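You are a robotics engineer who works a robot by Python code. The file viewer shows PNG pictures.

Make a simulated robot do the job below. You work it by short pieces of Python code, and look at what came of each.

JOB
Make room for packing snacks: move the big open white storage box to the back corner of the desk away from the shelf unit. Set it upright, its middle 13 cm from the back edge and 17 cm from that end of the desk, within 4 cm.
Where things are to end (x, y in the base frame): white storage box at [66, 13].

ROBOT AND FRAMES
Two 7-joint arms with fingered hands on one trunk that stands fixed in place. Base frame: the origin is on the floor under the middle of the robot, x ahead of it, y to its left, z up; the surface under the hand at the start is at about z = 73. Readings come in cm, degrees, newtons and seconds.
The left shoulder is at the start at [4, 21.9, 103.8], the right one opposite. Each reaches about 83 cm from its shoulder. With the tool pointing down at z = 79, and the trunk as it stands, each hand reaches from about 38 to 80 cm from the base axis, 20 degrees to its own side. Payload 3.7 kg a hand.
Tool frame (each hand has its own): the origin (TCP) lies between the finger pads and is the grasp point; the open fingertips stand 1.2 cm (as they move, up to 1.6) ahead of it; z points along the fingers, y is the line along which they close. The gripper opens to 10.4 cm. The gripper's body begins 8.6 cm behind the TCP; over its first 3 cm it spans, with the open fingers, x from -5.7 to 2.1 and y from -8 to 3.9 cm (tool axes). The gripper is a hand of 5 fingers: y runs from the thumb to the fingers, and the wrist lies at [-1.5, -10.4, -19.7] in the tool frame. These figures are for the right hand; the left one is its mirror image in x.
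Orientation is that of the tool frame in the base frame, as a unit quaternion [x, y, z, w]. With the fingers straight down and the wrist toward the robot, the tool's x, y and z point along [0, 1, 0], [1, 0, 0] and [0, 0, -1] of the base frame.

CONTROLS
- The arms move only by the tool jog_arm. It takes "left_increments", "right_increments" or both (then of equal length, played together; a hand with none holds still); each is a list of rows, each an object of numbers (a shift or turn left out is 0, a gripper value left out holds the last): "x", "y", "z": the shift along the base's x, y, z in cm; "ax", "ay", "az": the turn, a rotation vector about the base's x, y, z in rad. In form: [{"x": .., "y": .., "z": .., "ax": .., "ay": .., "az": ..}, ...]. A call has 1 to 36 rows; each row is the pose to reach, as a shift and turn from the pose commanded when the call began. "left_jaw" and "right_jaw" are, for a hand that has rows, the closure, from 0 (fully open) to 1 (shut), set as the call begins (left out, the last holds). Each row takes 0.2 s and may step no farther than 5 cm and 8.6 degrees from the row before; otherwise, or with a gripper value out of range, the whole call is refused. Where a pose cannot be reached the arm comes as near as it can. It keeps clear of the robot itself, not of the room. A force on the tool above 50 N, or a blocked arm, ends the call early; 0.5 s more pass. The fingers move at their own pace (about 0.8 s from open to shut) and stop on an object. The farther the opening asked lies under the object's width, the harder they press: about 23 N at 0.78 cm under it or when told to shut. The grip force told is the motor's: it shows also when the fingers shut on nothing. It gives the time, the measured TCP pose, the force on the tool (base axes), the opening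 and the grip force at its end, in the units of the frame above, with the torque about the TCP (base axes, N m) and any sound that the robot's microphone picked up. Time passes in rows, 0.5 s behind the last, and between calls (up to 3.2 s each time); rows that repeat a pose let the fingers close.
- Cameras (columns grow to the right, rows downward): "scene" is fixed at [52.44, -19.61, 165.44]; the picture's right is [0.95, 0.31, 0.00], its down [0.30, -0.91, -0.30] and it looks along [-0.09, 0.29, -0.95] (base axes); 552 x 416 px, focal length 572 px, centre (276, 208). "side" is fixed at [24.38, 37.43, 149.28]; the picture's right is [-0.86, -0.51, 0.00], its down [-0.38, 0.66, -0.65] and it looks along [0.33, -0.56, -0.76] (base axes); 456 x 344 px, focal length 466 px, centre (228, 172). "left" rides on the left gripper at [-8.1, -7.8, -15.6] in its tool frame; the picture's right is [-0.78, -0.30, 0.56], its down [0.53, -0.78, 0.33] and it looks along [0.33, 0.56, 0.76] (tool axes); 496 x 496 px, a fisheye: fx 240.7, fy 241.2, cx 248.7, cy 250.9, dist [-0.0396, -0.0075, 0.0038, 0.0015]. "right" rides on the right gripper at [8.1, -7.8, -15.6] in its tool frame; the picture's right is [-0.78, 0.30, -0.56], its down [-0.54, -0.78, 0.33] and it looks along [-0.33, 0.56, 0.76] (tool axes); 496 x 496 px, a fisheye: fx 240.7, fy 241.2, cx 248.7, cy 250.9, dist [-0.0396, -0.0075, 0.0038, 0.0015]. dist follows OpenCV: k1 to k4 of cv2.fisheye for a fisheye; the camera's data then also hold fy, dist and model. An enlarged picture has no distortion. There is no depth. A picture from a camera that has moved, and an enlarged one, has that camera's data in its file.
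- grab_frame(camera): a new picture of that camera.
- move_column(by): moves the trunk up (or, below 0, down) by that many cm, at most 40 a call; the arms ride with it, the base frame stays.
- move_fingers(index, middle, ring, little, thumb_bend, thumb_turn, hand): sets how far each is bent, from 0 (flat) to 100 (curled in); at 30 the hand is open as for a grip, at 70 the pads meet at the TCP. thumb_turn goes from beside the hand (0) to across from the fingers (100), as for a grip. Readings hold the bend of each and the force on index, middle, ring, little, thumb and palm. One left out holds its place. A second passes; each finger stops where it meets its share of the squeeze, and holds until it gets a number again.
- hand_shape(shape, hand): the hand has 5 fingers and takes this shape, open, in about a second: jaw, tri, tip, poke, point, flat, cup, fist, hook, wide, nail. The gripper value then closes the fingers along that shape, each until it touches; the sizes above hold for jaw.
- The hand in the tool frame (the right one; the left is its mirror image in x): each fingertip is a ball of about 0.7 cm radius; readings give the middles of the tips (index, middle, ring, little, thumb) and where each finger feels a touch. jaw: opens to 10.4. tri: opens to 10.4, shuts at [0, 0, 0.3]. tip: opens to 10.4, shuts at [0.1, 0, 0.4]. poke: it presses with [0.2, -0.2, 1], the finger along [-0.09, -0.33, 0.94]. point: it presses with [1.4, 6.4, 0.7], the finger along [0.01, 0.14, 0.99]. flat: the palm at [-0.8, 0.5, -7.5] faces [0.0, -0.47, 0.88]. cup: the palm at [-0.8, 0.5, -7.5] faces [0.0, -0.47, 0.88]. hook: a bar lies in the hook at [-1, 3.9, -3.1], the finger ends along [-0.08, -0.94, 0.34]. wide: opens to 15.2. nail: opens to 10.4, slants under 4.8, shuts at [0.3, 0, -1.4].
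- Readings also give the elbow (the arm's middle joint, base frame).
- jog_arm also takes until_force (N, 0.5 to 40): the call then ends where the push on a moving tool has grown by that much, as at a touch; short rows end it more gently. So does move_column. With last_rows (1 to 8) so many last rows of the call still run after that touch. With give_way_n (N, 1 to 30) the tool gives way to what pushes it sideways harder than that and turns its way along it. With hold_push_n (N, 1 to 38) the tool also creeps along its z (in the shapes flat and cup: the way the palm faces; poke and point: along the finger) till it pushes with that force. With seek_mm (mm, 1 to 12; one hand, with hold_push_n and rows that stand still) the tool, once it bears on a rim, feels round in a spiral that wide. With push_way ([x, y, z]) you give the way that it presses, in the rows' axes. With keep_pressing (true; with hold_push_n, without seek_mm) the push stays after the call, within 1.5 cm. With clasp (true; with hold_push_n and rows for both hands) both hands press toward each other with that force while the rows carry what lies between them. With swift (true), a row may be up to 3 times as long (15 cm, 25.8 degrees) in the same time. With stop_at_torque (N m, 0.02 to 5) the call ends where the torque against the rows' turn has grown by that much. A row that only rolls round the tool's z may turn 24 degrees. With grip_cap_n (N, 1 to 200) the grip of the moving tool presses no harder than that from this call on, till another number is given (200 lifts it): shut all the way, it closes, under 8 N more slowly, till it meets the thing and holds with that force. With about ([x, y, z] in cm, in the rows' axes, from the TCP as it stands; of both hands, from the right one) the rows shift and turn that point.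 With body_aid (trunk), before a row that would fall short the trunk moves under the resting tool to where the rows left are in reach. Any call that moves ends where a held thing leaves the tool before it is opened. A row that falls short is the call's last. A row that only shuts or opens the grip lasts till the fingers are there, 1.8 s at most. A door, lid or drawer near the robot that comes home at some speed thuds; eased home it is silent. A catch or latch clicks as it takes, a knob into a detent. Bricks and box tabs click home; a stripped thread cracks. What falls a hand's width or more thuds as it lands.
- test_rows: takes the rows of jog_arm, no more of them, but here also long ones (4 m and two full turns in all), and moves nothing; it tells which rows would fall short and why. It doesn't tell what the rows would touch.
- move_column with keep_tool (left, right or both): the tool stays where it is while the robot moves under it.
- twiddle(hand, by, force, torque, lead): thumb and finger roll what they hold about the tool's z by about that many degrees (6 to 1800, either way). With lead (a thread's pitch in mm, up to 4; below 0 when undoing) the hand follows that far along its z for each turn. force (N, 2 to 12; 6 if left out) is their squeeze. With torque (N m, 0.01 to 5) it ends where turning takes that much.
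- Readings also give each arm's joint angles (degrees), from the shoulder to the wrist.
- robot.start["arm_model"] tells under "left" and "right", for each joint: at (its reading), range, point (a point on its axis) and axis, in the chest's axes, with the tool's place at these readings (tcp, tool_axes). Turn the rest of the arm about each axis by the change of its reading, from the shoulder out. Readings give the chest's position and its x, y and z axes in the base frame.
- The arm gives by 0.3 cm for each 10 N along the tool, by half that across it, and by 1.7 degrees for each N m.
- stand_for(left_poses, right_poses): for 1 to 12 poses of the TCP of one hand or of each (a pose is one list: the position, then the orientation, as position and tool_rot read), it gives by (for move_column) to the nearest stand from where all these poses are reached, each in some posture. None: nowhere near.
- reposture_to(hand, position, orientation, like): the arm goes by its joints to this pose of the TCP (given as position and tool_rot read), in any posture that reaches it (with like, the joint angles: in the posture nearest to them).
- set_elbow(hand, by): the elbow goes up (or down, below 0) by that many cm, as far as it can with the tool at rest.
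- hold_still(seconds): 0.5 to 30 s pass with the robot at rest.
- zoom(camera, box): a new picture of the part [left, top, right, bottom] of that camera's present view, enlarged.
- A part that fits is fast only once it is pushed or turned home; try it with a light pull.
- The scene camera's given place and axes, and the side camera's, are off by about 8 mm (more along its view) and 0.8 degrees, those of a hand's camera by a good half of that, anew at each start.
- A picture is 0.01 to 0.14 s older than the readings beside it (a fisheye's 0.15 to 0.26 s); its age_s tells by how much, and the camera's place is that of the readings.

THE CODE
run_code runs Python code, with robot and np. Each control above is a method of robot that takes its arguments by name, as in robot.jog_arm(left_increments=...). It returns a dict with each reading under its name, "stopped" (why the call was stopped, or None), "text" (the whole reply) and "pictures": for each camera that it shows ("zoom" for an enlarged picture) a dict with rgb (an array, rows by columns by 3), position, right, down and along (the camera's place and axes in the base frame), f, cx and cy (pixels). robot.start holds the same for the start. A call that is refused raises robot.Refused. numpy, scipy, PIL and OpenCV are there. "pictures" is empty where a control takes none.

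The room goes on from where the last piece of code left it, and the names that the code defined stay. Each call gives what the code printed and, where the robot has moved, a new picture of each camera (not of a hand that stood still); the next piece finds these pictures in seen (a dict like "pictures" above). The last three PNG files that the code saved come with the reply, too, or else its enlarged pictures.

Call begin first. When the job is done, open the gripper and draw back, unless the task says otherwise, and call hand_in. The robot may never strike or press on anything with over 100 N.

Request:
begin()

```text
The code runs in /workdir/runs/start0.
time_s: 0.0
left_position: [52.19, 25.44, 95.72]
left_tool_rot: [0.706, 0.708, -0.001, -0.001]
left_ft_force: [0.1, 0.2, 0.2]
left_moment: [0.0, 0.02, 0.0]
left_finger_gap: 10.35
left_grasp_force: 0.1
left_shape: jaw
left_bend: [30.0, 30.0, 30.0, 30.0, 30.0, 97.0]
left_finger forces: [0.0, 0.0, 0.0, 0.0, 0.0, 0.0]
left_fingertips: [[-0.63, 5.84, 0.26], [1.06, 5.92, 0.37], [2.77, 5.97, -0.11], [4.36, 5.67, -1.89], [-0.05, -5.9, 0.29]]
left_joint angles: [63.0, 37.7, -25.6, 106.8, 47.1, -110.9, 32.7]
left_elbow: [27.77, 40.76, 93.59]
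right_position: [44.78, -14.98, 100.0]
right_tool_rot: [0.707, 0.707, -0.001, -0.001]
right_ft_force: [0.3, -0.1, -1.5]
right_moment: [-0.01, -0.03, 0.01]
right_finger_gap: 10.33
right_grasp_force: 0.0
right_shape: jaw
right_bend: [30.0, 30.0, 30.0, 30.0, 30.0, 97.0]
right_finger forces: [0.0, 0.0, 0.0, 0.0, 0.1, 0.1]
right_fingertips: [[0.67, 5.88, 0.24], [-1.13, 5.93, 0.43], [-2.75, 5.91, -0.08], [-4.39, 5.7, -1.86], [-0.04, -5.94, 0.12]]
right_joint angles: [101.6, 44.8, -70.3, 118.7, -105.1, 99.4, -110.4]
right_elbow: [27.26, -43.19, 109.17]
trunk travel left (down, up): [-27.5, 19.6]
chest position: [0.06, -0.06, 103.89]
chest axes: [[1.0, 0.0004, -0.0017], [-0.0004, 1.0, -0.0002], [0.0017, 0.0002, 1.0]]
at 0 s; pictures: scene, right, left, side
```

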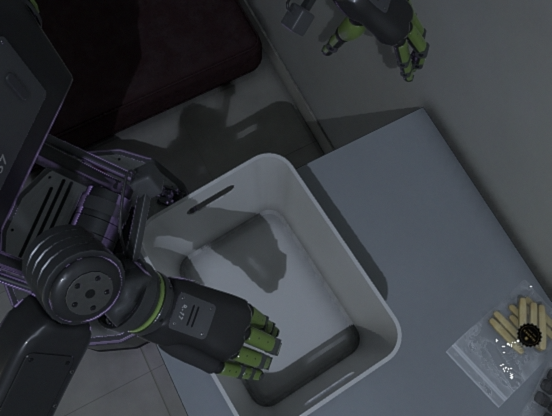

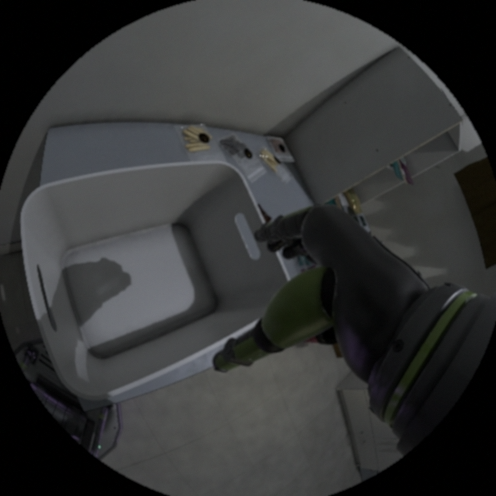

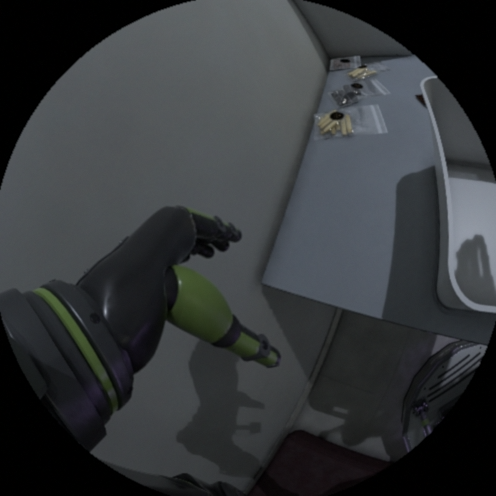

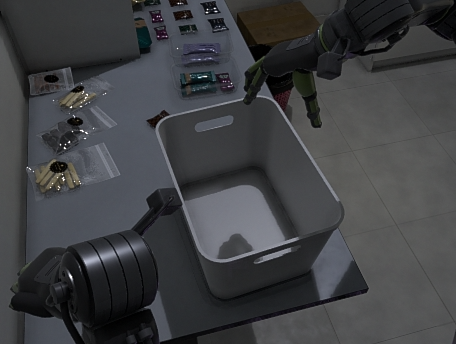

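```python
import numpy as np, cv2
from PIL import Image
S=robot.start
print(S.keys())
for k,p in S['pictures'].items():
    print(k,{a:(b if a!='rgb' else b.shape) for a,b in p.items()})
print(S['arm_model'])
def save(p,name,scale=2,gamma=0.6):
    im=p['rgb'].astype(float)/255
    im=(im**gamma*255).astype(np.uint8)
    im=cv2.resize(im,None,fx=scale,fy=scale,interpolation=cv2.INTER_CUBIC)
    Image.fromarray(im).save(name)
save(S['pictures']['scene'],'a.png',2)
save(S['pictures']['side'],'b.png',3)
save(S['pictures']['left'],'c.png',2)
```

```text
dict_keys(['stopped', 'text', 'time_s', 'left_position', 'left_tool_rot', 'left_ft_force', 'left_moment', 'left_finger_gap', 'left_grasp_force', 'left_shape', 'left_bend', 'left_finger forces', 'left_fingertips', 'left_joint angles', 'left_elbow', 'right_position', 'right_tool_rot', 'right_ft_force', 'right_moment', 'right_finger_gap', 'right_grasp_force', 'right_shape', 'right_bend', 'right_finger forces', 'right_fingertips', 'right_joint angles', 'right_elbow', 'trunk travel left (down, up)', 'chest position', 'chest axes', 'pictures', 'arm_model'])
scene {'position': array([ 52.44, -19.61, 165.44]), 'right': array([0.9505, 0.3109, 0.    ]), 'down': array([ 0.2965, -0.9065, -0.3006]), 'along': array([-0.0934,  0.2857, -0.9538]), 'f': 571.5, 'cx': 276.0, 'cy': 208.0, 'age_s': 0.088, 'rgb': (416, 552, 3)}
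right {'position': array([ 36.99,  -6.87, 115.6 ]), 'right': array([ 0.2962, -0.7759,  0.5571]), 'down': array([-0.7769, -0.535 , -0.3321]), 'along': array([ 0.5557, -0.3344, -0.7612]), 'f': 240.7, 'cx': 248.7, 'cy': 250.9, 'fy': 241.2, 'dist': array([-0.0396, -0.0075,  0.0038,  0.0015]), 'model': 'fisheye', 'age_s': 0.168, 'rgb': (496, 496, 3)}
left {'position': array([ 44.41,  17.12, 111.55]), 'right': array([-0.2974, -0.7771, -0.5546]), 'down': array([-0.7778,  0.5341, -0.3313]), 'along': array([ 0.5537,  0.3328, -0.7634]), 'f': 240.7, 'cx': 248.7, 'cy': 250.9, 'fy': 241.2, 'dist': array([-0.0396, -0.0075,  0.0038,  0.0015]), 'model': 'fisheye', 'age_s': 0.201, 'rgb': (496, 496, 3)}
side {'position': array([ 24.38,  37.43, 149.28]), 'right': array([-0.8625, -0.506 ,  0.    ]), 'down': array([-0.3843,  0.655 , -0.6506]), 'along': array([ 0.3292, -0.5611, -0.7594]), 'f': 465.8, 'cx': 228.0, 'cy': 172.0, 'age_s': 0.082, 'rgb': (344, 456, 3)}
{'left': {'at': [63.03, 37.71, -25.64, 106.77, 47.14, -110.86, 32.69], 'range': [[-66.0, 170.0], [-23.0, 147.0], [-147.0, 147.0], [2.0, 144.0], [-164.0, 164.0], [-115.0, 115.0], [-172.0, 172.0]], 'point': [[3.82, 15.04, 0.07], [3.82, 21.89, 0.07], [10.54, 27.72, -3.33], [27.49, 40.61, -9.9], [33.08, 36.86, -3.08], [41.3, 26.82, 12.02], [44.62, 26.82, 7.64]], 'axis': [[0.0, -1.0, -0.0002], [0.452, -0.0002, 0.892], [-0.7057, -0.6117, 0.3575], [0.2963, -0.7131, -0.6353], [-0.4126, 0.5044, -0.7585], [-0.4299, -0.842, -0.326], [-0.6036, -0.0006, 0.7973]], 'slides': [False, False, False, False, False, False, False], 'tcp': [51.79, 25.33, -7.68], 'tool_axes': [[-0.0009, 1.0, 0.0], [1.0, 0.0009, 0.0022], [0.0022, 0.0, -1.0]]}, 'right': {'at': [101.61, 44.82, -70.33, 118.72, -105.14, 99.38, -110.43], 'range': [[-66.0, 170.0], [-23.0, 147.0],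 [-147.0, 147.0], [2.0, 144.0], [-164.0, 164.0], [-115.0, 115.0], [-172.0, 172.0]], 'point': [[3.82, -15.08, 0.06], [3.82, -21.93, 0.06], [10.43, -28.64, 1.43], [27.02, -42.96, 5.55], [30.45, -34.89, 9.42], [33.95, -16.48, 16.16], [37.27, -16.48, 11.77]], 'axis': [[0.0, -1.0, -0.0002], [0.203, 0.0002, -0.9792], [0.6946, -0.7049, 0.1439], [-0.4235, -0.239, 0.8738], [0.1763, 0.9244, 0.3382], [-0.7472, 0.3493, -0.5654], [0.6036, 0.0003, -0.7973]], 'slides': [False, False, False, False, False, False, False], 'tcp': [44.44, -14.98, -3.55], 'tool_axes': [[0.0001, 1.0, 0.0004], [1.0, -0.0001, 0.0022], [0.0022, 0.0004, -1.0]]}}
at 0 s; pictures: a.png, b.png, c.png
```

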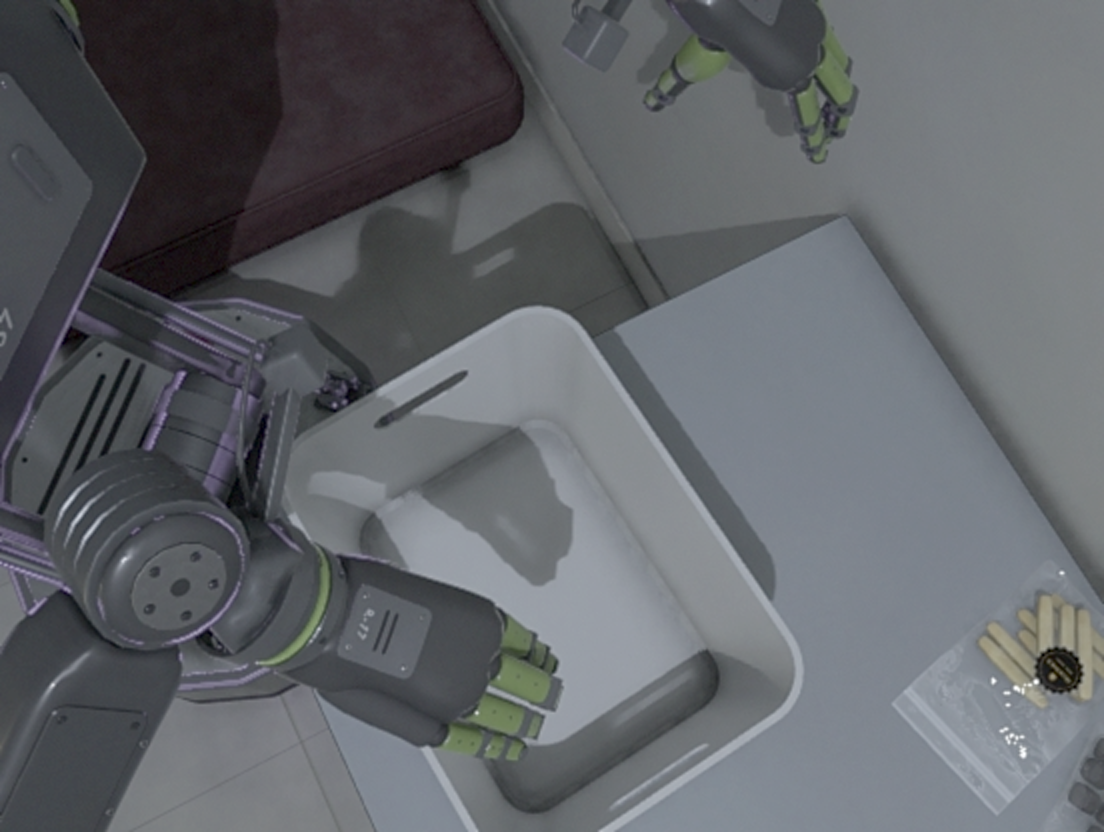

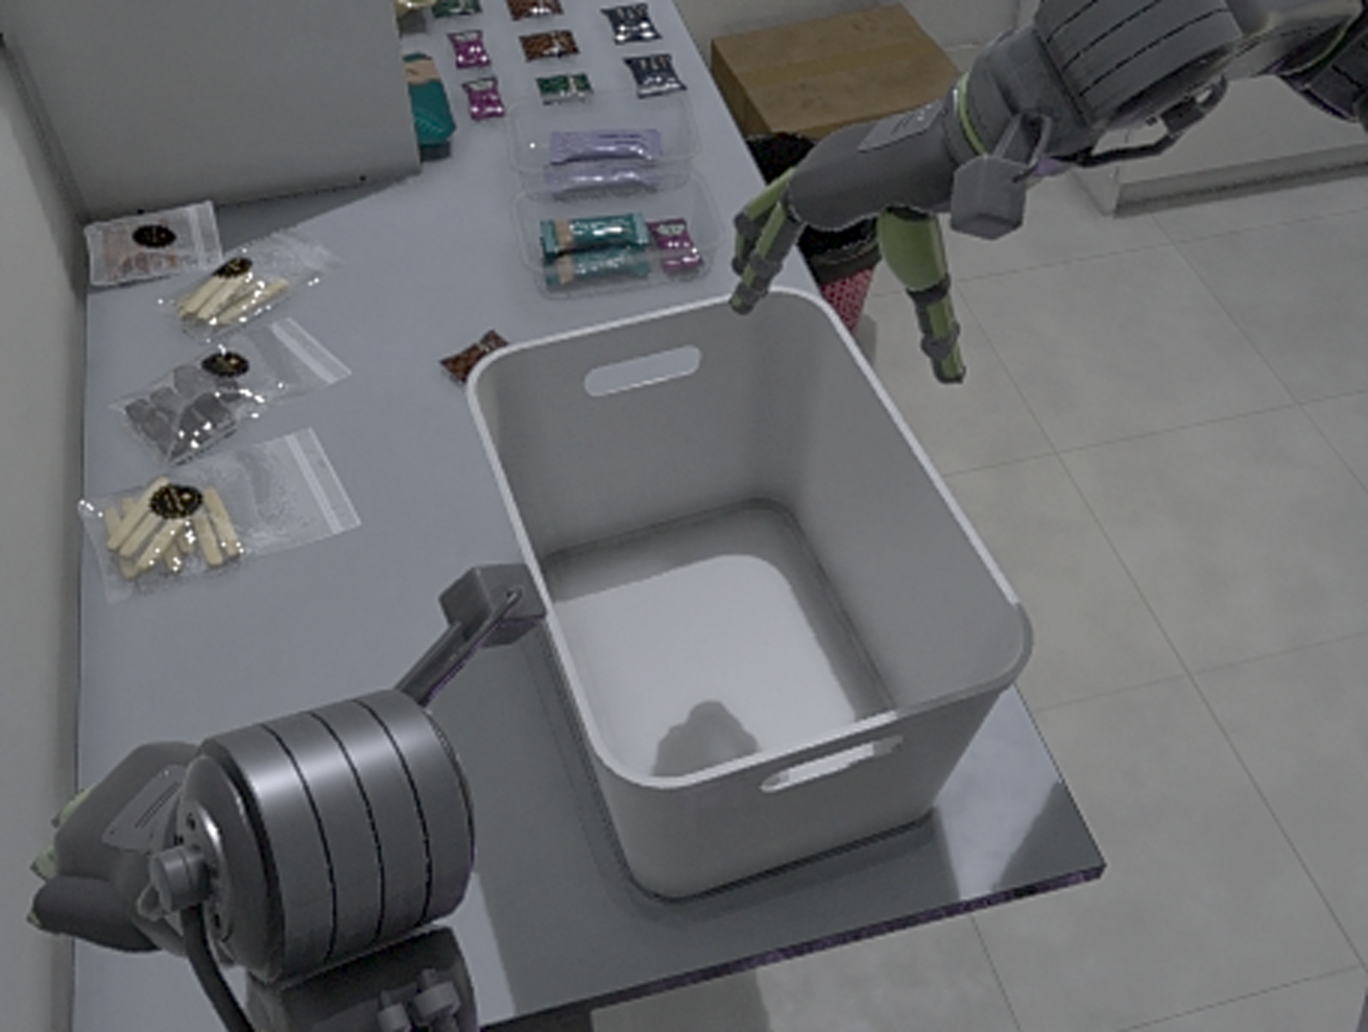

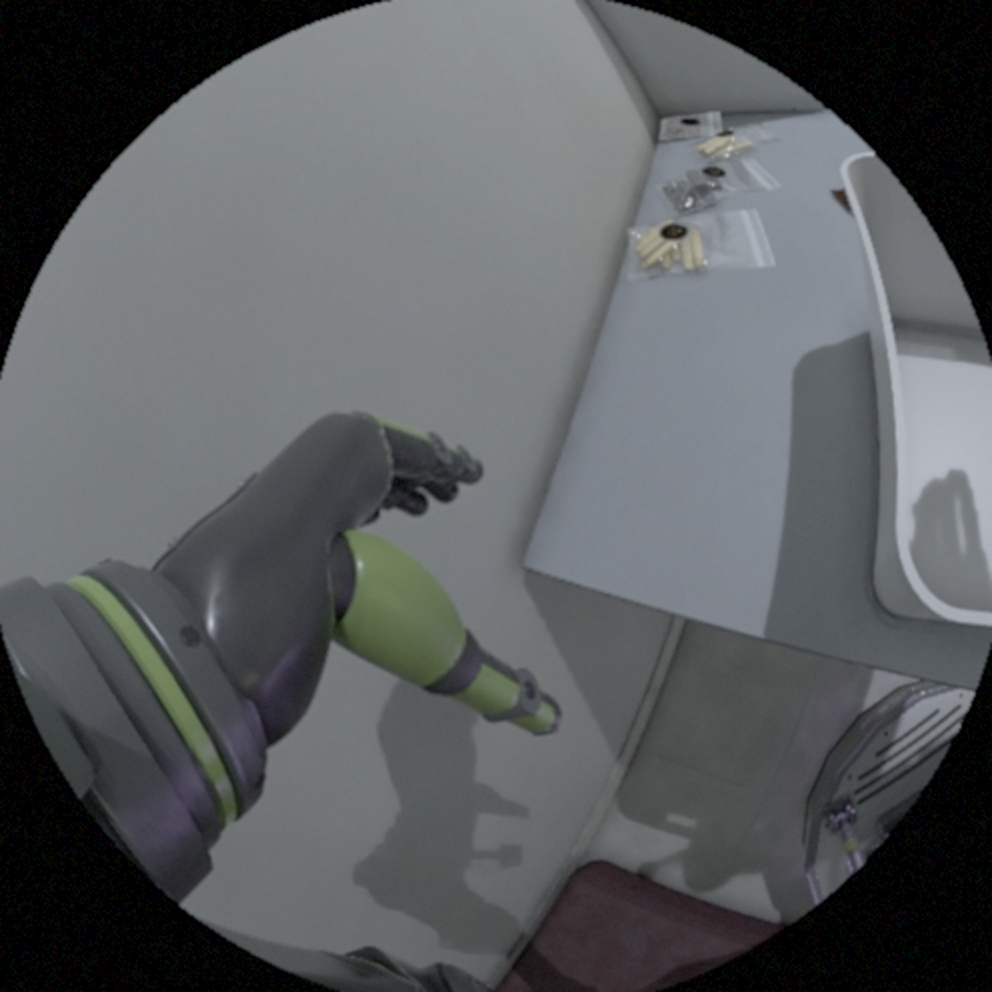

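```python
def ray(p,u,v):
    if p.get('model')=='fisheye':
        K=np.array([[p['f'],0,p['cx']],[0,p['fy'],p['cy']],[0,0,1]])
        x=(u-p['cx'])/p['f']; y=(v-p['cy'])/p['fy']
        td=np.hypot(x,y); t=td; k=p['dist']
        for _ in range(30):
            t=td/(1+k[0]*t**2+k[1]*t**4+k[2]*t**6+k[3]*t**8)
        d=np.array([x/td*np.sin(t),y/td*np.sin(t),np.cos(t)])
    else:
        d=np.array([(u-p['cx'])/p['f'],(v-p['cy'])/p['f'],1.0])
    w=d[0]*np.array(p['right'])+d[1]*np.array(p['down'])+d[2]*np.array(p['along'])
    return w/np.linalg.norm(w)
def onz(p,u,v,z):
    d=ray(p,u,v); o=np.array(p['position']); return o+d*(z-o[2])/d[2]
def proj(p,X):
    X=np.asarray(X,float)-p['position']
    c=np.array([X@p['right'],X@p['down'],X@p['along']])
    if p.get('model')=='fisheye':
        r=np.hypot(c[0],c[1]); t=np.arctan2(r,c[2]); k=p['dist']
        td=t*(1+k[0]*t**2+k[1]*t**4+k[2]*t**6+k[3]*t**8)
        return np.array([p['cx']+p['f']*td*c[0]/r,p['cy']+p['fy']*td*c[1]/r])
    return np.array([p['cx']+p['f']*c[0]/c[2],p['cy']+p['f']*c[1]/c[2]])
def tri(obs):
    A=np.zeros((3,3));b=np.zeros(3)
    for p,u,v in obs:
        d=ray(p,u,v);M=np.eye(3)-np.outer(d,d);A+=M;b+=M@p['position']
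    X=np.linalg.solve(A,b)
    return X,[np.round(proj(p,X)-[u,v],1) for p,u,v in obs]
P=S['pictures']
sc,sd,lf,rt=P['scene'],P['side'],P['left'],P['right']
np.set_printoptions(precision=2,suppress=True)
print('back corner',onz(sc,845/2,214/2,73),onz(lf,525/2,567/2,73),onz(rt,49,127,73), tri([(sc,845/2,214/2),(lf,525/2,567/2),(rt,49,127)]))
print('back edge',onz(sc,1104/2,607/2,73),onz(lf,657/2,140/2,73),onz(sd,88/3,290/3,73),onz(sd,75/3,1000/3,73))
print('end edge',onz(sc,600/2,335/2,73),onz(sd,1105/3,864/3,73),onz(sd,500/3,1020/3,73),onz(lf,960/2,685/2,73))
print('front edge',onz(sc,320/2,695/2,73),onz(sc,375/2,830/2,73),onz(sd,680/3,10/3,73))
print('sticker',tri([(sc,1058/2,669/2),(lf,674/2,231/2),(sd,175/3,499/3),(rt,204,138)]))
def topview(p,z,xr=(10,120),yr=(-70,45),res=8,gamma=0.6):
    xs=np.arange(xr[1],xr[0],-1/res); ys=np.arange(yr[1],yr[0],-1/res)
    Y,X=np.meshgrid(ys,xs)
    W=np.stack([X,Y,np.full_like(X,z)],-1)-p['position']
    c=np.stack([W@p['right'],W@p['down'],W@p['along']],-1)
    if p.get('model')=='fisheye':
        r=np.hypot(c[...,0],c[...,1]); t=np.arctan2(r,c[...,2]); k=p['dist']
        td=t*(1+k[0]*t**2+k[1]*t**4+k[2]*t**6+k[3]*t**8)
        u=p['cx']+p['f']*td*c[...,0]/r; v=p['cy']+p['fy']*td*c[...,1]/r
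    else:
        u=p['cx']+p['f']*c[...,0]/c[...,2]; v=p['cy']+p['f']*c[...,1]/c[...,2]
    im=cv2.remap(p['rgb'],u.astype(np.float32),v.astype(np.float32),cv2.INTER_CUBIC)
    im=((im/255.)**gamma*255).astype(np.uint8)
    for x in range(int(np.ceil(xr[0]/10))*10,xr[1]+1,10):
        r_=int((xr[1]-x)*res); cv2.line(im,(0,r_),(im.shape[1],r_),(255,255,0),1); cv2.putText(im,str(x),(2,r_-2),0,0.45,(255,255,0),1)
    for y in range(int(np.ceil(yr[0]/10))*10,yr[1]+1,10):
        c_=int((yr[1]-y)*res); cv2.line(im,(c_,0),(c_,im.shape[0]),(255,255,0),1); cv2.putText(im,str(y),(c_+2,12),0,0.45,(255,255,0),1)
    return im
Image.fromarray(topview(sc,73)).save('a.png')
Image.fromarray(topview(sd,73)).save('b.png')
save(rt,'c.png',2)
```

```text
back corner [62.48 34.33 73.  ] [64.15 33.66 73.  ] [64.7  34.03 73.  ] (array([62.64, 32.22, 75.78]), [array([1.9, 3.2]), array([ 1.3, -0.2]), array([-2.6, -0.8])])
back edge [90.67  6.57 73.  ] [114.19 -15.63  73.  ] [112.91 -15.18  73.  ] [68.69 28.62 73.  ]
end edge [45.06 16.37 73.  ] [22.2  -8.14 73.  ] [47.72 17.61 73.  ] [34.39  4.12 73.  ]
front edge [ 33.19 -19.49  73.  ] [ 40.85 -27.51  73.  ] [ 92.94 -78.61  73.  ]
sticker (array([87.39, -0.31, 75.97]), [array([2.9, 2.5]), array([ 1.3, -0.2]), array([ 1.4, -0.2]), array([-2.6, -1.3])])
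at 0 s; pictures: a.png, b.png, c.png
```

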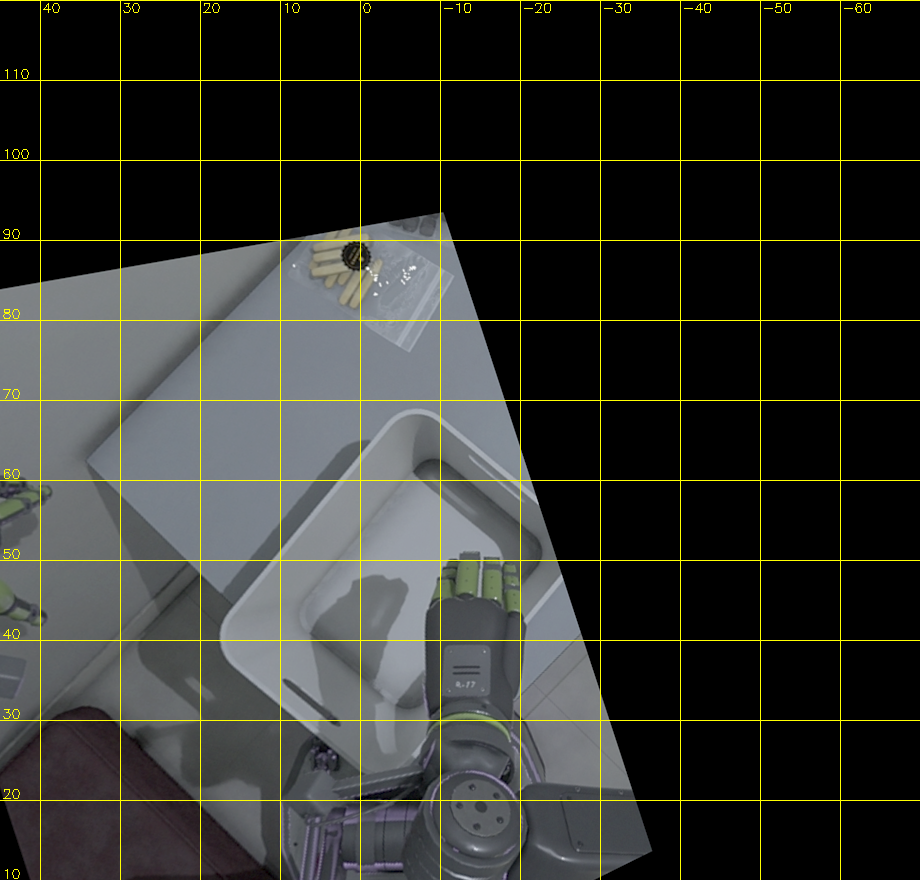

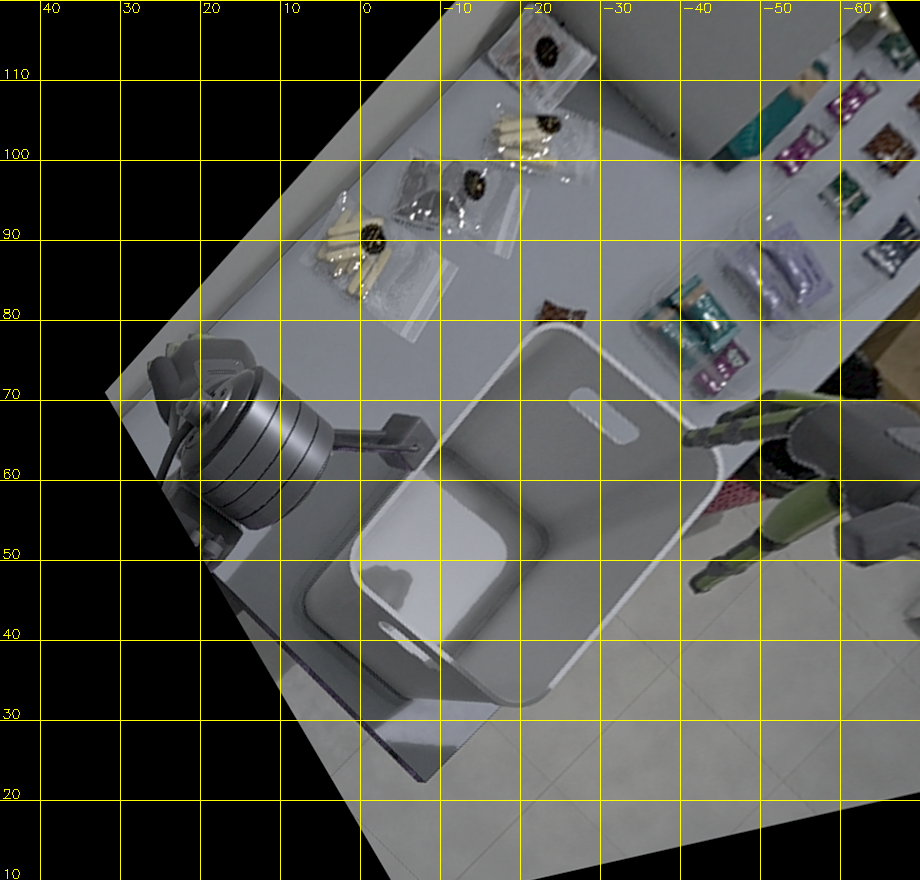

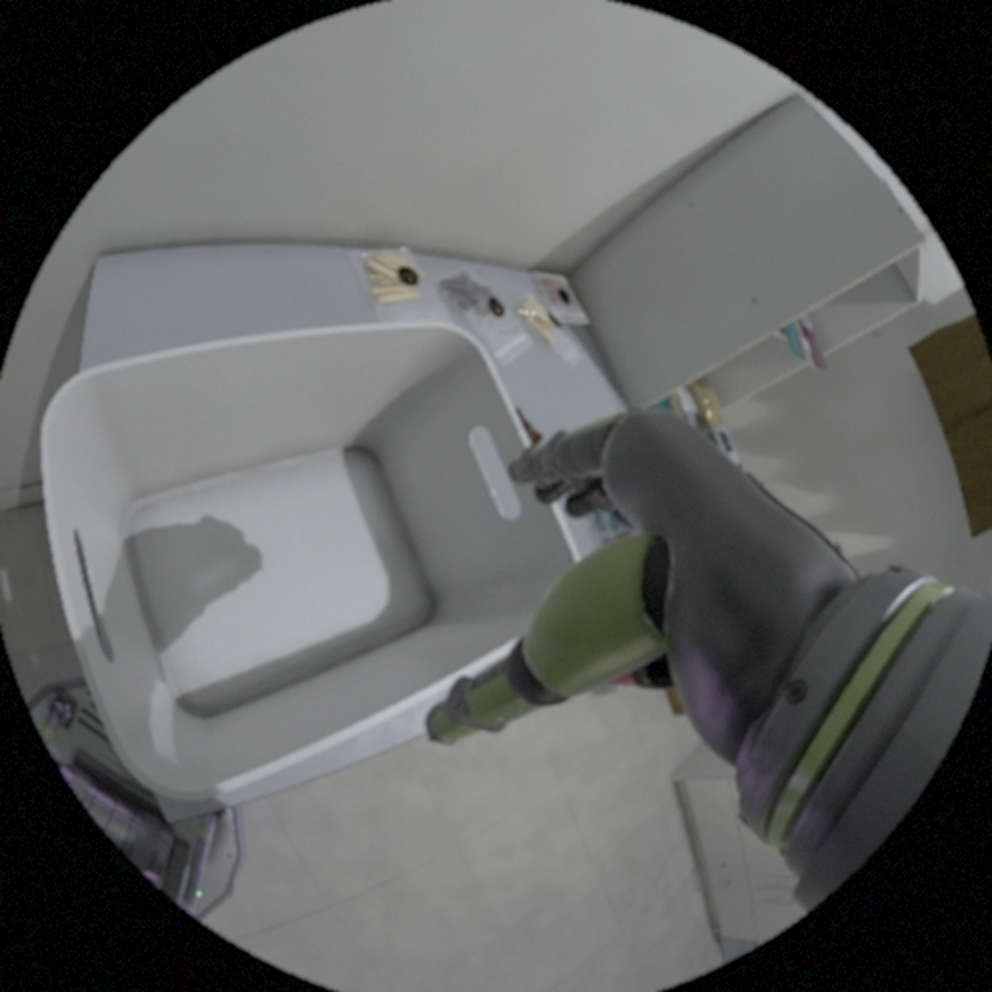

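```python
from scipy.optimize import least_squares
pts={'scene':[(541,309),(570,316),(620,385),(700,505),(770,603),(798,665),(788,700),(700,765),(620,825),(500,321),(420,366),(340,412),(450,788)],
'side':[(472,385),(490,355),(560,335),(680,307),(780,288),(820,303),(880,385),(950,495),(1010,590),(1026,640),(1000,683),(880,717),(760,752),(660,783),(615,768),(570,680),(530,560),(495,460)],
'right':[(45,440),(70,382),(200,347),(350,328),(440,325),(480,345),(520,430),(570,540),(400,712),(300,760),(200,797),(140,770),(85,660),(55,540)],
'left':[(848,170),(865,235),(885,320),(897,420),(903,520),(920,585),(965,615)]}
scl={'scene':2,'side':3,'right':2,'left':2}
def sdf(q,X):
    cx,cy,a,L,W,r=q[:6]
    d=X[:2]-[cx,cy]; u=d@[np.cos(a),np.sin(a)]; v=d@[-np.sin(a),np.cos(a)]
    e=np.array([abs(u)-L/2+r,abs(v)-W/2+r])
    return np.linalg.norm(np.maximum(e,0))+min(e.max(),0)-r
def res(q,keys):
    return [sdf(q,onz(P[k],(u+.5)/scl[k]-.5,(v+.5)/scl[k]-.5,q[6])) for k in keys for u,v in pts[k]]
for keys in (['scene','side','right','left'],['scene','side'],['right','left'],['right','side']):
    r=least_squares(res,[47,-7,-0.7,33,24,4,91],args=(keys,))
    print(keys,r.x,np.degrees(r.x[2]),np.std(r.fun))
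r=robot.zoom(camera='side',box=[140,80,360,310]); save(r['pictures']['zoom'],'a.png',2)
```

```text
['scene', 'side', 'right', 'left'] [47.93 -7.7  -0.71 31.77 23.35  4.29 91.5 ] -40.82861096404345 0.38297607238031056
['scene', 'side'] [47.71 -7.39 -0.71 31.61 22.74  4.05 92.  ] -40.63053613327837 0.2395542218961597
['right', 'left'] [48.48 -8.33 -0.72 32.71 24.16  4.08 90.61] -40.973249262283936 0.11363496221907816
['right', 'side'] [48.31 -8.16 -0.7  32.03 23.43  3.86 91.  ] -40.348321809179865 0.14962516063081366
at 0 s; pictures: a.png
```

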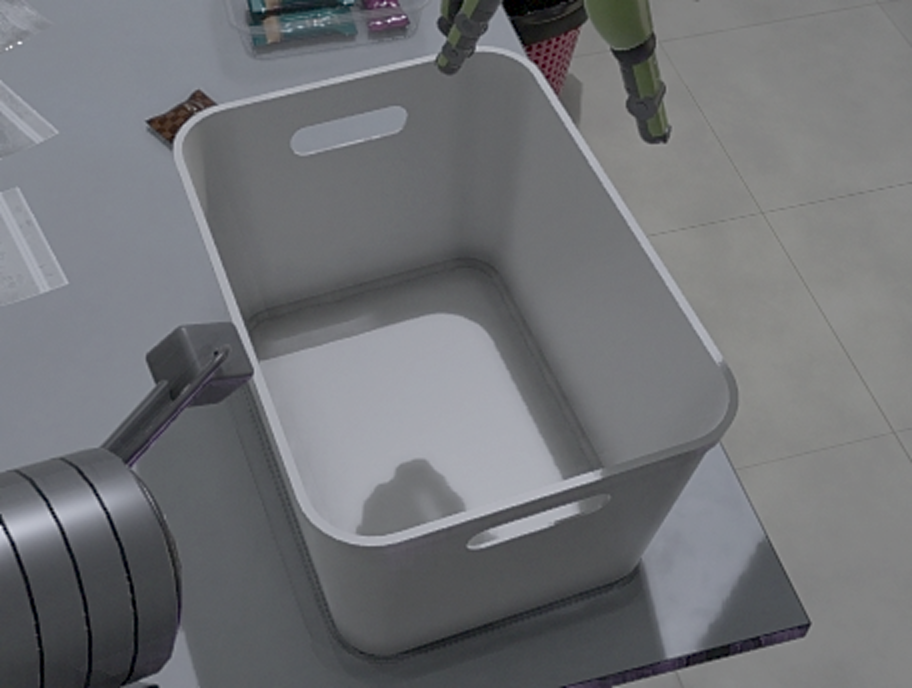

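```python
from scipy.spatial.transform import Rotation as R
last=S
def pose(h): return np.array(last[h+'_position']),R.from_quat(last[h+'_tool_rot'])
R0=R.from_matrix(np.array([[0,1,0],[1,0,0],[0,0,-1]]).T)
def ori(yaw,tilty=0,tiltx=0): return R.from_euler('z',yaw,degrees=True)*R0*R.from_euler('y',tilty,degrees=True)*R.from_euler('x',tiltx,degrees=True)
def row(dp,rv): return dict(x=float(dp[0]),y=float(dp[1]),z=float(dp[2]),ax=float(rv[0]),ay=float(rv[1]),az=float(rv[2]))
def rel(h,p,r):
    p0,r0=pose(h); return row(np.array(p)-p0,(r*r0.inv()).as_rotvec())
def line(h,p,r,n):
    p0,r0=pose(h); rv=(r*r0.inv()).as_rotvec()
    s=np.arange(1,n+1)/n; s=0.5*s+0.5*(3*s**2-2*s**3)
    return [row((np.array(p)-p0)*t,rv*t) for t in s]
def show(r):
    global last
    last=r
    print('stopped',r['stopped'],'t',r['time_s'])
    for h in('left','right'):
        print(h,r[h+'_position'],'F',r[h+'_ft_force'],'M',r[h+'_moment'],'gap',r[h+'_finger_gap'],'gf',r[h+'_grasp_force'],'ff',r[h+'_finger forces'],'\n   q',r[h+'_joint angles'],'elb',r[h+'_elbow'])
    print(r['text'].splitlines()[-1])
c=np.array([48.2,-7.9,0]); yaw=-40.7
def uv(yaw): a=np.radians(yaw); return np.array([np.cos(a),np.sin(a),0]),np.array([-np.sin(a),np.cos(a),0])
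u,v=uv(yaw); Z=np.array([0,0,1.])
c2=np.array([65.3,12.3,0]); yaw2=-44.5; u2,v2=uv(yaw2)
Lp=[(c-15.3*u+2*v+Z*98,ori(yaw)),(c-15.3*u+2*v+Z*85.5,ori(yaw)),(c-15.3*u+2*v+Z*89,ori(yaw)),(c2-15.3*u2+2*v2+Z*89,ori(yaw2)),(c2-15.3*u2+2*v2+Z*85.5,ori(yaw2)),(c2-15.3*u2+2*v2+Z*98,ori(yaw2))]
Rp=[(c+7.5*u-11.1*v+Z*98,ori(yaw+90)),(c+7.5*u-11.1*v+Z*87,ori(yaw+90)),(c+7.5*u-11.1*v+Z*90.5,ori(yaw+90)),(c2+7.5*u2-11.1*v2+Z*90.5,ori(yaw2+90)),(c2+7.5*u2-11.1*v2+Z*87,ori(yaw2+90)),(c2+7.5*u2-11.1*v2+Z*98,ori(yaw2+90))]
for a,b in zip(Lp,Rp): print(a[0],b[0])
t=robot.test_rows(left_increments=[rel('left',*x) for x in Lp],right_increments=[rel('right',*x) for x in Rp])
print(t['text'])
```

```text
[37.9   3.59 98.  ] [ 46.65 -21.21  98.  ]
[37.9   3.59 85.5 ] [ 46.65 -21.21  87.  ]
[37.9   3.59 89.  ] [ 46.65 -21.21  90.5 ]
[55.79 24.45 89.  ] [62.87 -0.87 90.5 ]
[55.79 24.45 85.5 ] [62.87 -0.87 87.  ]
[55.79 24.45 98.  ] [62.87 -0.87 98.  ]
right hand would fall short: row 1, 2, 3, 4, 5, 6 (row 1: joint 7 at its end (1 is at the shoulder); short by 0.7 cm and 6.0 degrees; another posture of the arm reaches the last pose; with body_aid the robot looks for a place from which the rows are in reach)
left fingertips at the last pose, as now bent (base frame): [[59.3, 19.9, 97.9], [60.6, 21.0, 97.8], [61.9, 22.1, 98.2], [62.7, 23.4, 100.1], [51.4, 28.5, 98.0]]
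right fingertips at the last pose, as now bent (base frame): [[66.4, 3.7, 97.8], [67.7, 2.6, 97.7], [68.9, 1.4, 98.1], [69.8, 0.2, 100.0], [58.6, -5.1, 97.9]]
at 0 s; pictures: scene, side
```

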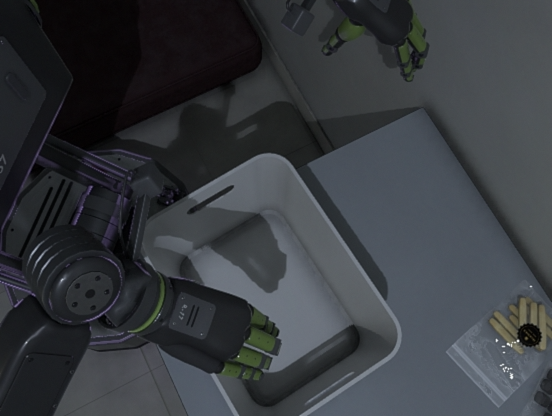

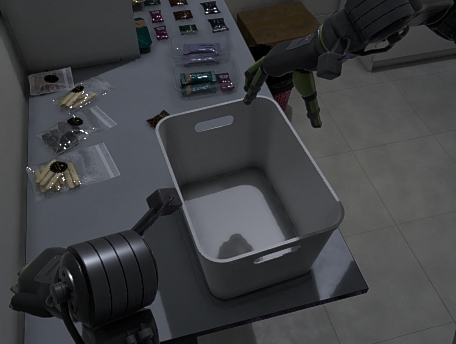

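```python
AM=S['arm_model']
def fk(h,q,chest=None):
    m=AM[h]; Rm=np.eye(3); t=np.zeros(3); pts=[]
    for i in range(7):
        p=np.array(m['point'][i]); a=np.array(m['axis'][i]); a=a/np.linalg.norm(a)
        pts.append(Rm@p+t)
        Ri=R.from_rotvec(a*np.radians(q[i]-m['at'][i])).as_matrix()
        t=Rm@(p-Ri@p)+t; Rm=Rm@Ri
    ch=np.array(last['chest position']) if chest is None else chest
    A=np.array(last['chest axes']).T
    return A@(Rm@np.array(m['tcp'])+t)+ch, R.from_matrix(A@Rm@np.array(m['tool_axes']).T), np.array(pts)@A.T+ch
def ik(h,p,r,q0,chest=None,w=0.02):
    rg=np.array(AM[h]['range']); q0=np.clip(q0,rg[:,0]+1,rg[:,1]-1)
    def f(q):
        a,b,_=fk(h,q,chest); return np.r_[a-p,(b*r.inv()).as_rotvec()*30,(q-q0)*w*0.1]
    s=least_squares(f,q0,bounds=(rg[:,0],rg[:,1])); return s.x,np.linalg.norm(s.fun[:6])
for h in('left','right'): print(fk(h,S[h+'_joint angles'])[0],S[h+'_position'])
for h,PP,q0 in(('left',Lp,S['left_joint angles']),('right',Rp,S['right_joint angles']),('right',Rp,[80,44,-40,118,60,-99,50])):
    q=np.array(q0,float)
    for p,r in PP:
        q,e=ik(h,p,r,q); pts_=fk(h,q)[2]; print(h,np.round(q),round(e,2),'elb',pts_[3],'wr',pts_[5])
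    print()
```

```text
[51.82 25.3  96.11] [52.19, 25.44, 95.72]
[ 44.49 -15.01 100.27] [44.78, -14.98, 100.0]
left [  71.   18.  -36.  124.   66. -115.   40.] 0.0 elb [33.25 30.29 95.26] wr [ 30.96  11.54 117.72]
left [  52.   26.  -46.  131.   50. -100.   35.] 0.0 elb [27.73 34.46 87.18] wr [ 30.96  11.54 105.22]
left [  57.   24.  -43.  130.   55. -105.   36.] 0.0 elb [29.54 33.44 89.23] wr [ 30.96  11.54 108.72]
left [ 59.  39. -27.  87.  70. -91. -17.] 0.0 elb [26.42 41.02 92.39] wr [ 49.39  32.84 108.72]
left [ 54.  39. -28.  88.  69. -87. -18.] 0.0 elb [25.3  41.21 90.69] wr [ 49.39  32.84 105.22]
left [  72.   36.  -28.   82.   72. -100.  -14.] 0.0 elb [29.24 39.89 97.58] wr [ 49.39  32.84 117.72]

right [  80.   55.  -49.  110.  -90.   86. -172.] 2.87 elb [ 23.45 -46.97 101.95] wr [ 39.15 -27.99 117.93]
right [ 107.   63. -106.  116.  -90.   50. -172.] 2.79 elb [ 19.37 -49.43 108.16] wr [ 39.13 -27.78 106.58]
right [  94.   63.  -83.  115.  -90.   63. -172.] 2.97 elb [ 19.95 -49.38 105.44] wr [ 39.1  -27.65 110.24]
right [  97.   18.  -91.   68.  -90.   56. -172.] 1.77 elb [ 34.44 -29.87 107.8 ] wr [ 54.79  -8.82 109.96]
right [  95.   18.  -95.   68.  -90.   52. -172.] 1.56 elb [ 34.55 -29.92 106.7 ] wr [ 55.    -8.86 106.53]
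right [ 101.   17.  -84.   65.  -90.   65. -172.] 2.5 elb [ 34.19 -29.21 110.29] wr [ 54.06  -8.72 117.18]

right [ 69.  47. -32. 105.  85. -97.  -1.] 0.0 elb [ 25.31 -44.59  97.56] wr [ 40.96 -30.1  117.73]
right [ 52.  52. -33. 111.  79. -83.  -5.] 0.0 elb [ 20.96 -46.29  92.61] wr [ 40.96 -30.1  106.73]
right [ 57.  51. -33. 110.  81. -87.  -4.] 0.0 elb [ 22.3  -45.93  94.02] wr [ 40.96 -30.1  110.23]
right [ 78.   9. -50.  61.  62. -78.  -5.] 0.0 elb [ 35.03 -25.59  98.67] wr [ 56.61  -9.37 110.23]
right [ 74.  10. -51.  62.  61. -75.  -5.] 0.0 elb [ 34.58 -25.95  96.65] wr [ 56.61  -9.37 106.73]
right [ 87.   7. -48.  55.  65. -84.  -5.] 0.0 elb [ 35.6  -24.22 103.59] wr [ 56.61  -9.37 117.73]
at 0 s; pictures: none, as the robot has not moved
```

```python
rows=line('right',[46,-27,108],ori(20),12)
t=robot.test_rows(right_increments=rows); print(t['text'])
if 'short' not in t['text']:
    show(robot.jog_arm(right_increments=rows))
    q0=np.array(last['right_joint angles'])
    q1,e=ik('right',np.array([46.6,-24,106]),ori(yaw+90),np.array([75,45,-32,100,85,-100,0.])); print(q1,e)
    for s in np.linspace(0,1,11):
        a,b,p_=fk('right',q0+(q1-q0)*s); print(a,'cam',a+b.apply([8.1,-7.8,-15.6]),'wr',p_[5])
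```

```text
every row is in reach
right fingertips at the last pose, as now bent (base frame): [[51.2, -24.4, 107.8], [51.8, -26.0, 107.7], [52.4, -27.6, 108.1], [52.7, -29.1, 110.0], [40.4, -29.0, 107.9]]
stopped None t 3.4
left [52.06, 25.37, 95.84] F [-1.1, -0.5, 0.4] M [0.0, -0.01, -0.02] gap 10.35 gf 0.0 ff [0.0, 0.0, 0.1, 0.0, 0.1, 0.0] 
   q [63.0, 37.7, -25.7, 106.7, 47.1, -110.9, 32.7] elb [27.47, 40.63, 93.79]
right [45.8, -26.87, 108.09] F [0.0, 0.4, 0.1] M [-0.03, -0.02, 0.0] gap 10.33 gf 0.2 ff [0.1, 0.0, 0.1, 0.0, 0.0, 0.0] 
   q [104.0, 59.3, -59.8, 102.0, -89.3, 95.7, -155.8] elb [20.8, -48.36, 109.14]
chest axes: [[1.0, 0.0, -0.0016], [0.0, 1.0, 0.0004], [0.0016, -0.0004, 1.0]]
[  81.89   45.12  -30.7    94.68   89.56 -106.77   -2.85] 0.000170293534511155
[ 45.69 -27.06 108.24] cam [ 35.51 -22.09 123.78] wr [ 36.27 -32.01 127.92]
[ 44.33 -16.28 113.8 ] cam [ 35.13 -21.34 129.92] wr [ 36.67 -31.83 127.96]
[ 41.4  -10.15 123.71] cam [ 36.04 -24.24 135.65] wr [ 37.08 -31.7  127.94]
[ 40.09 -10.57 134.99] cam [ 39.19 -29.49 138.3 ] wr [ 37.51 -31.63 127.88]
[ 42.58 -16.42 143.51] cam [ 43.81 -34.25 136.42] wr [ 37.96 -31.62 127.76]
[ 48.77 -24.26 145.98] cam [ 47.72 -36.03 130.81] wr [ 38.41 -31.68 127.58]
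[ 56.16 -30.21 141.48] cam [ 48.88 -34.26 124.15] wr [ 38.89 -31.8  127.35]
[ 61.23 -31.94 131.84] cam [ 46.71 -30.39 119.32] wr [ 39.37 -31.98 127.05]
[ 61.27 -29.75 120.61] cam [ 42.49 -26.7  117.81] wr [ 39.87 -32.22 126.68]
[ 55.76 -26.06 111.32] cam [ 38.24 -24.73 119.13] wr [ 40.39 -32.53 126.25]
[ 46.6 -24.  106. ] cam [ 35.37 -24.63 121.6 ] wr [ 40.92 -32.9  125.73]
at 3 s; pictures: scene, right, side
```

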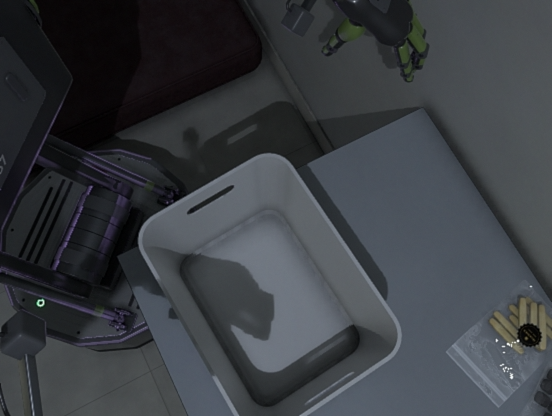

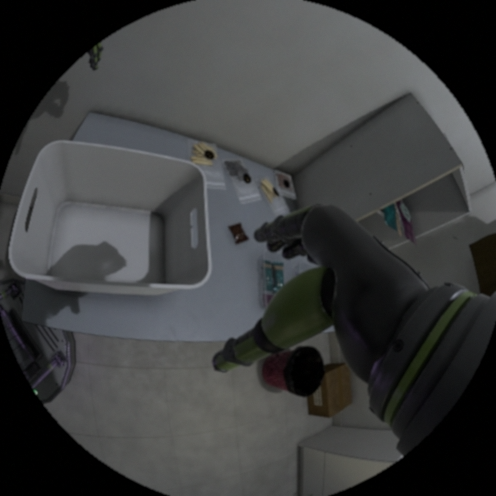

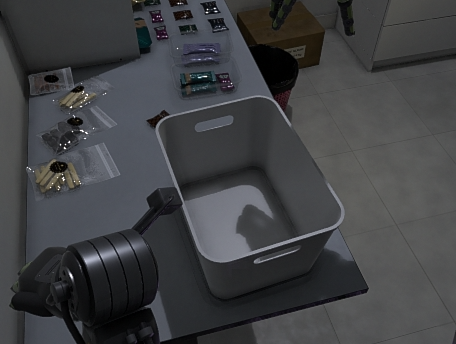

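```python
P1=dict(seen)
try:
    show(robot.reposture_to(hand='right',position=[46.6,-24,106],orientation=list(map(float,ori(yaw+90).as_quat())),like=list(map(float,q1))))
except robot.Refused as e: print('refused',e)
```

```text
stopped None t 9.8
left [52.06, 25.38, 95.84] F [-0.3, -0.2, 0.9] M [0.0, -0.01, 0.02] gap 10.35 gf 0.1 ff [0.0, 0.0, 0.1, 0.0, 0.0, 0.0] 
   q [62.6, 37.9, -25.7, 107.0, 47.1, -110.5, 32.8] elb [27.49, 40.69, 93.74]
right [46.59, -23.94, 106.0] F [-0.7, -0.2, -0.1] M [0.01, 0.03, 0.03] gap 10.36 gf 0.0 ff [0.0, 0.0, 0.1, 0.0, 0.0, 0.0] 
   q [97.7, 55.9, -57.8, 95.2, 102.9, -91.0, -4.3] elb [23.03, -47.26, 107.85]
chest axes: [[1.0, 0.0, -0.0017], [0.0, 1.0, 0.0003], [0.0017, -0.0003, 1.0]]
at 10 s; pictures: scene, right, side
```

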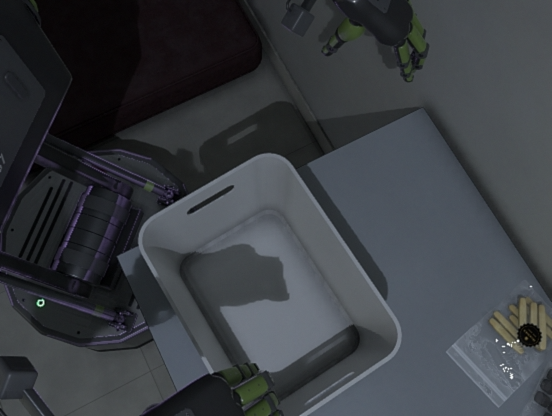

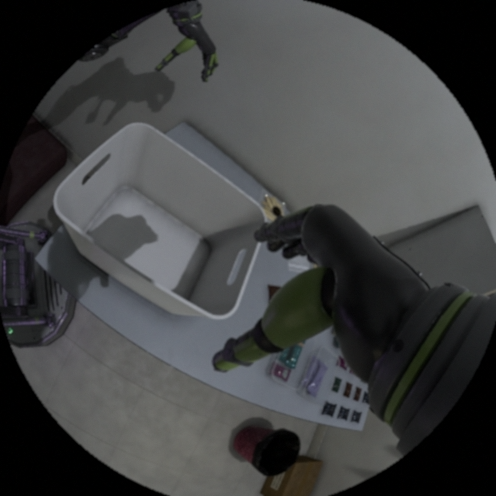

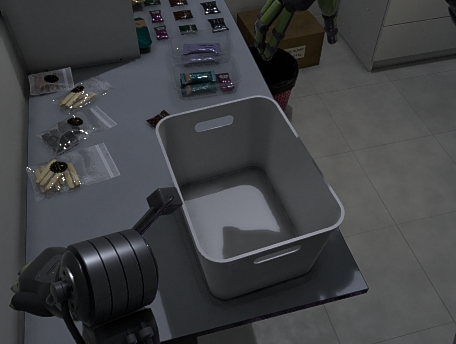

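```python
P2=dict(seen)
t=robot.test_rows(left_increments=[rel('left',*x) for x in Lp],right_increments=[rel('right',*x) for x in Rp])
print(t['text'])
if 'short' not in t['text']:
    show(robot.jog_arm(left_increments=line('left',*Lp[0],18),right_increments=line('right',*Rp[0],18)))
```

```text
every row is in reach
left fingertips at the last pose, as now bent (base frame): [[59.5, 19.9, 97.8], [60.7, 21.1, 97.7], [62.0, 22.2, 98.1], [62.8, 23.5, 100.0], [51.5, 28.6, 97.9]]
right fingertips at the last pose, as now bent (base frame): [[66.5, 3.6, 97.7], [67.8, 2.5, 97.6], [69.0, 1.3, 98.0], [69.9, 0.1, 99.9], [58.7, -5.1, 97.8]]
stopped None t 13.8
left [37.9, 3.49, 98.0] F [0.3, -0.1, 0.4] M [-0.01, -0.05, -0.03] gap 10.35 gf 0.1 ff [0.2, 0.0, 0.1, 0.0, 0.0, 0.0] 
   q [82.8, 29.1, -51.2, 124.8, 75.3, -99.0, 46.1] elb [32.49, 35.98, 101.98]
right [46.56, -21.37, 97.93] F [0.2, 0.7, -0.7] M [0.0, 0.02, 0.03] gap 10.36 gf 0.1 ff [0.0, 0.0, 0.1, 0.0, 0.0, 0.1] 
   q [87.6, 58.8, -60.2, 105.6, 97.3, -79.9, -1.2] elb [22.06, -47.93, 104.09]
chest axes: [[1.0, 0.0, -0.0015], [0.0, 1.0, 0.001], [0.0015, -0.001, 1.0]]
at 14 s; pictures: scene, right, left, side
```

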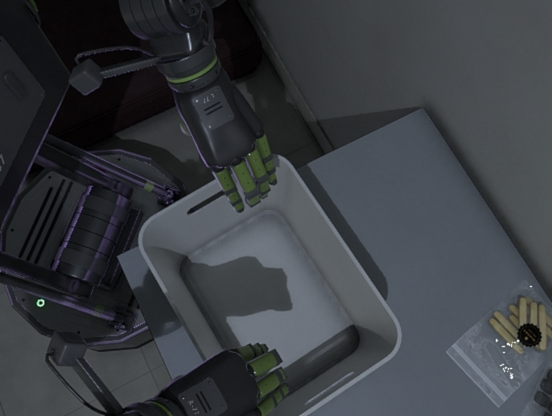

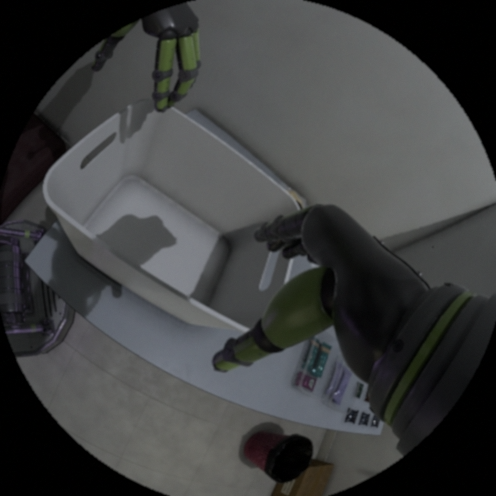

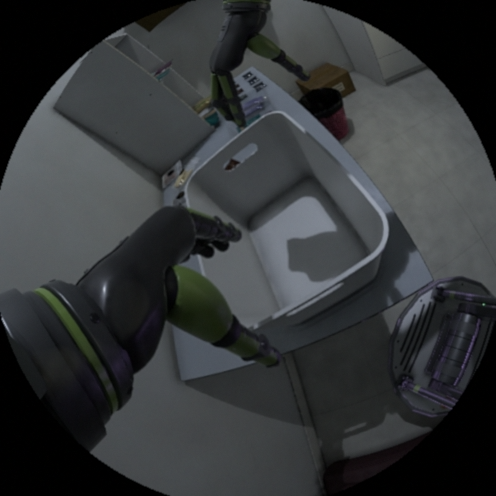

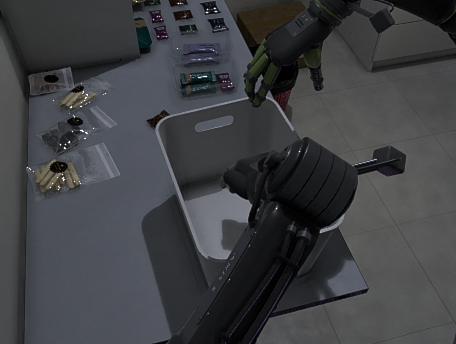

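```python
P3=dict(seen)
def outline(q,n=12):
    cx,cy,a,L,W,r,z=q; out=[]
    for k,(su,sv) in enumerate([(1,1),(-1,1),(-1,-1),(1,-1)]):
        for t in np.linspace(0,np.pi/2,n)+k*np.pi/2:
            out.append([su*(L/2-r)+r*np.cos(t),sv*(W/2-r)+r*np.sin(t)])
    out=np.array(out+[out[0]]); d=[]
    for a_,b_ in zip(out[:-1],out[1:]):
        m=max(1,int(np.linalg.norm(b_-a_)/0.7)); d+=[a_+(b_-a_)*i/m for i in range(m)]
    d=np.array(d); Rm=np.array([[np.cos(a),-np.sin(a)],[np.sin(a),np.cos(a)]])
    return np.c_[d@Rm.T+[cx,cy],np.full(len(d),z)]
def over(p,Xs,name,scale=2,gamma=0.6):
    im=((p['rgb']/255.)**gamma*255).astype(np.uint8); im=cv2.resize(im,None,fx=scale,fy=scale,interpolation=cv2.INTER_CUBIC)
    for X in Xs:
        w=(proj(p,X)+.5)*scale-.5; cv2.circle(im,(int(round(w[0])),int(round(w[1]))),1,(255,0,0),-1)
    Image.fromarray(im).save(name)
qb=np.array([48.2,-7.9,np.radians(-40.7),32,23.5,4,91])
over(P3['left'],outline(qb),'a.png'); over(P3['right'],outline(qb),'b.png'); over(P1['right'],outline(qb),'c.png')
```

```text
at 14 s; pictures: a.png, b.png, c.png
```

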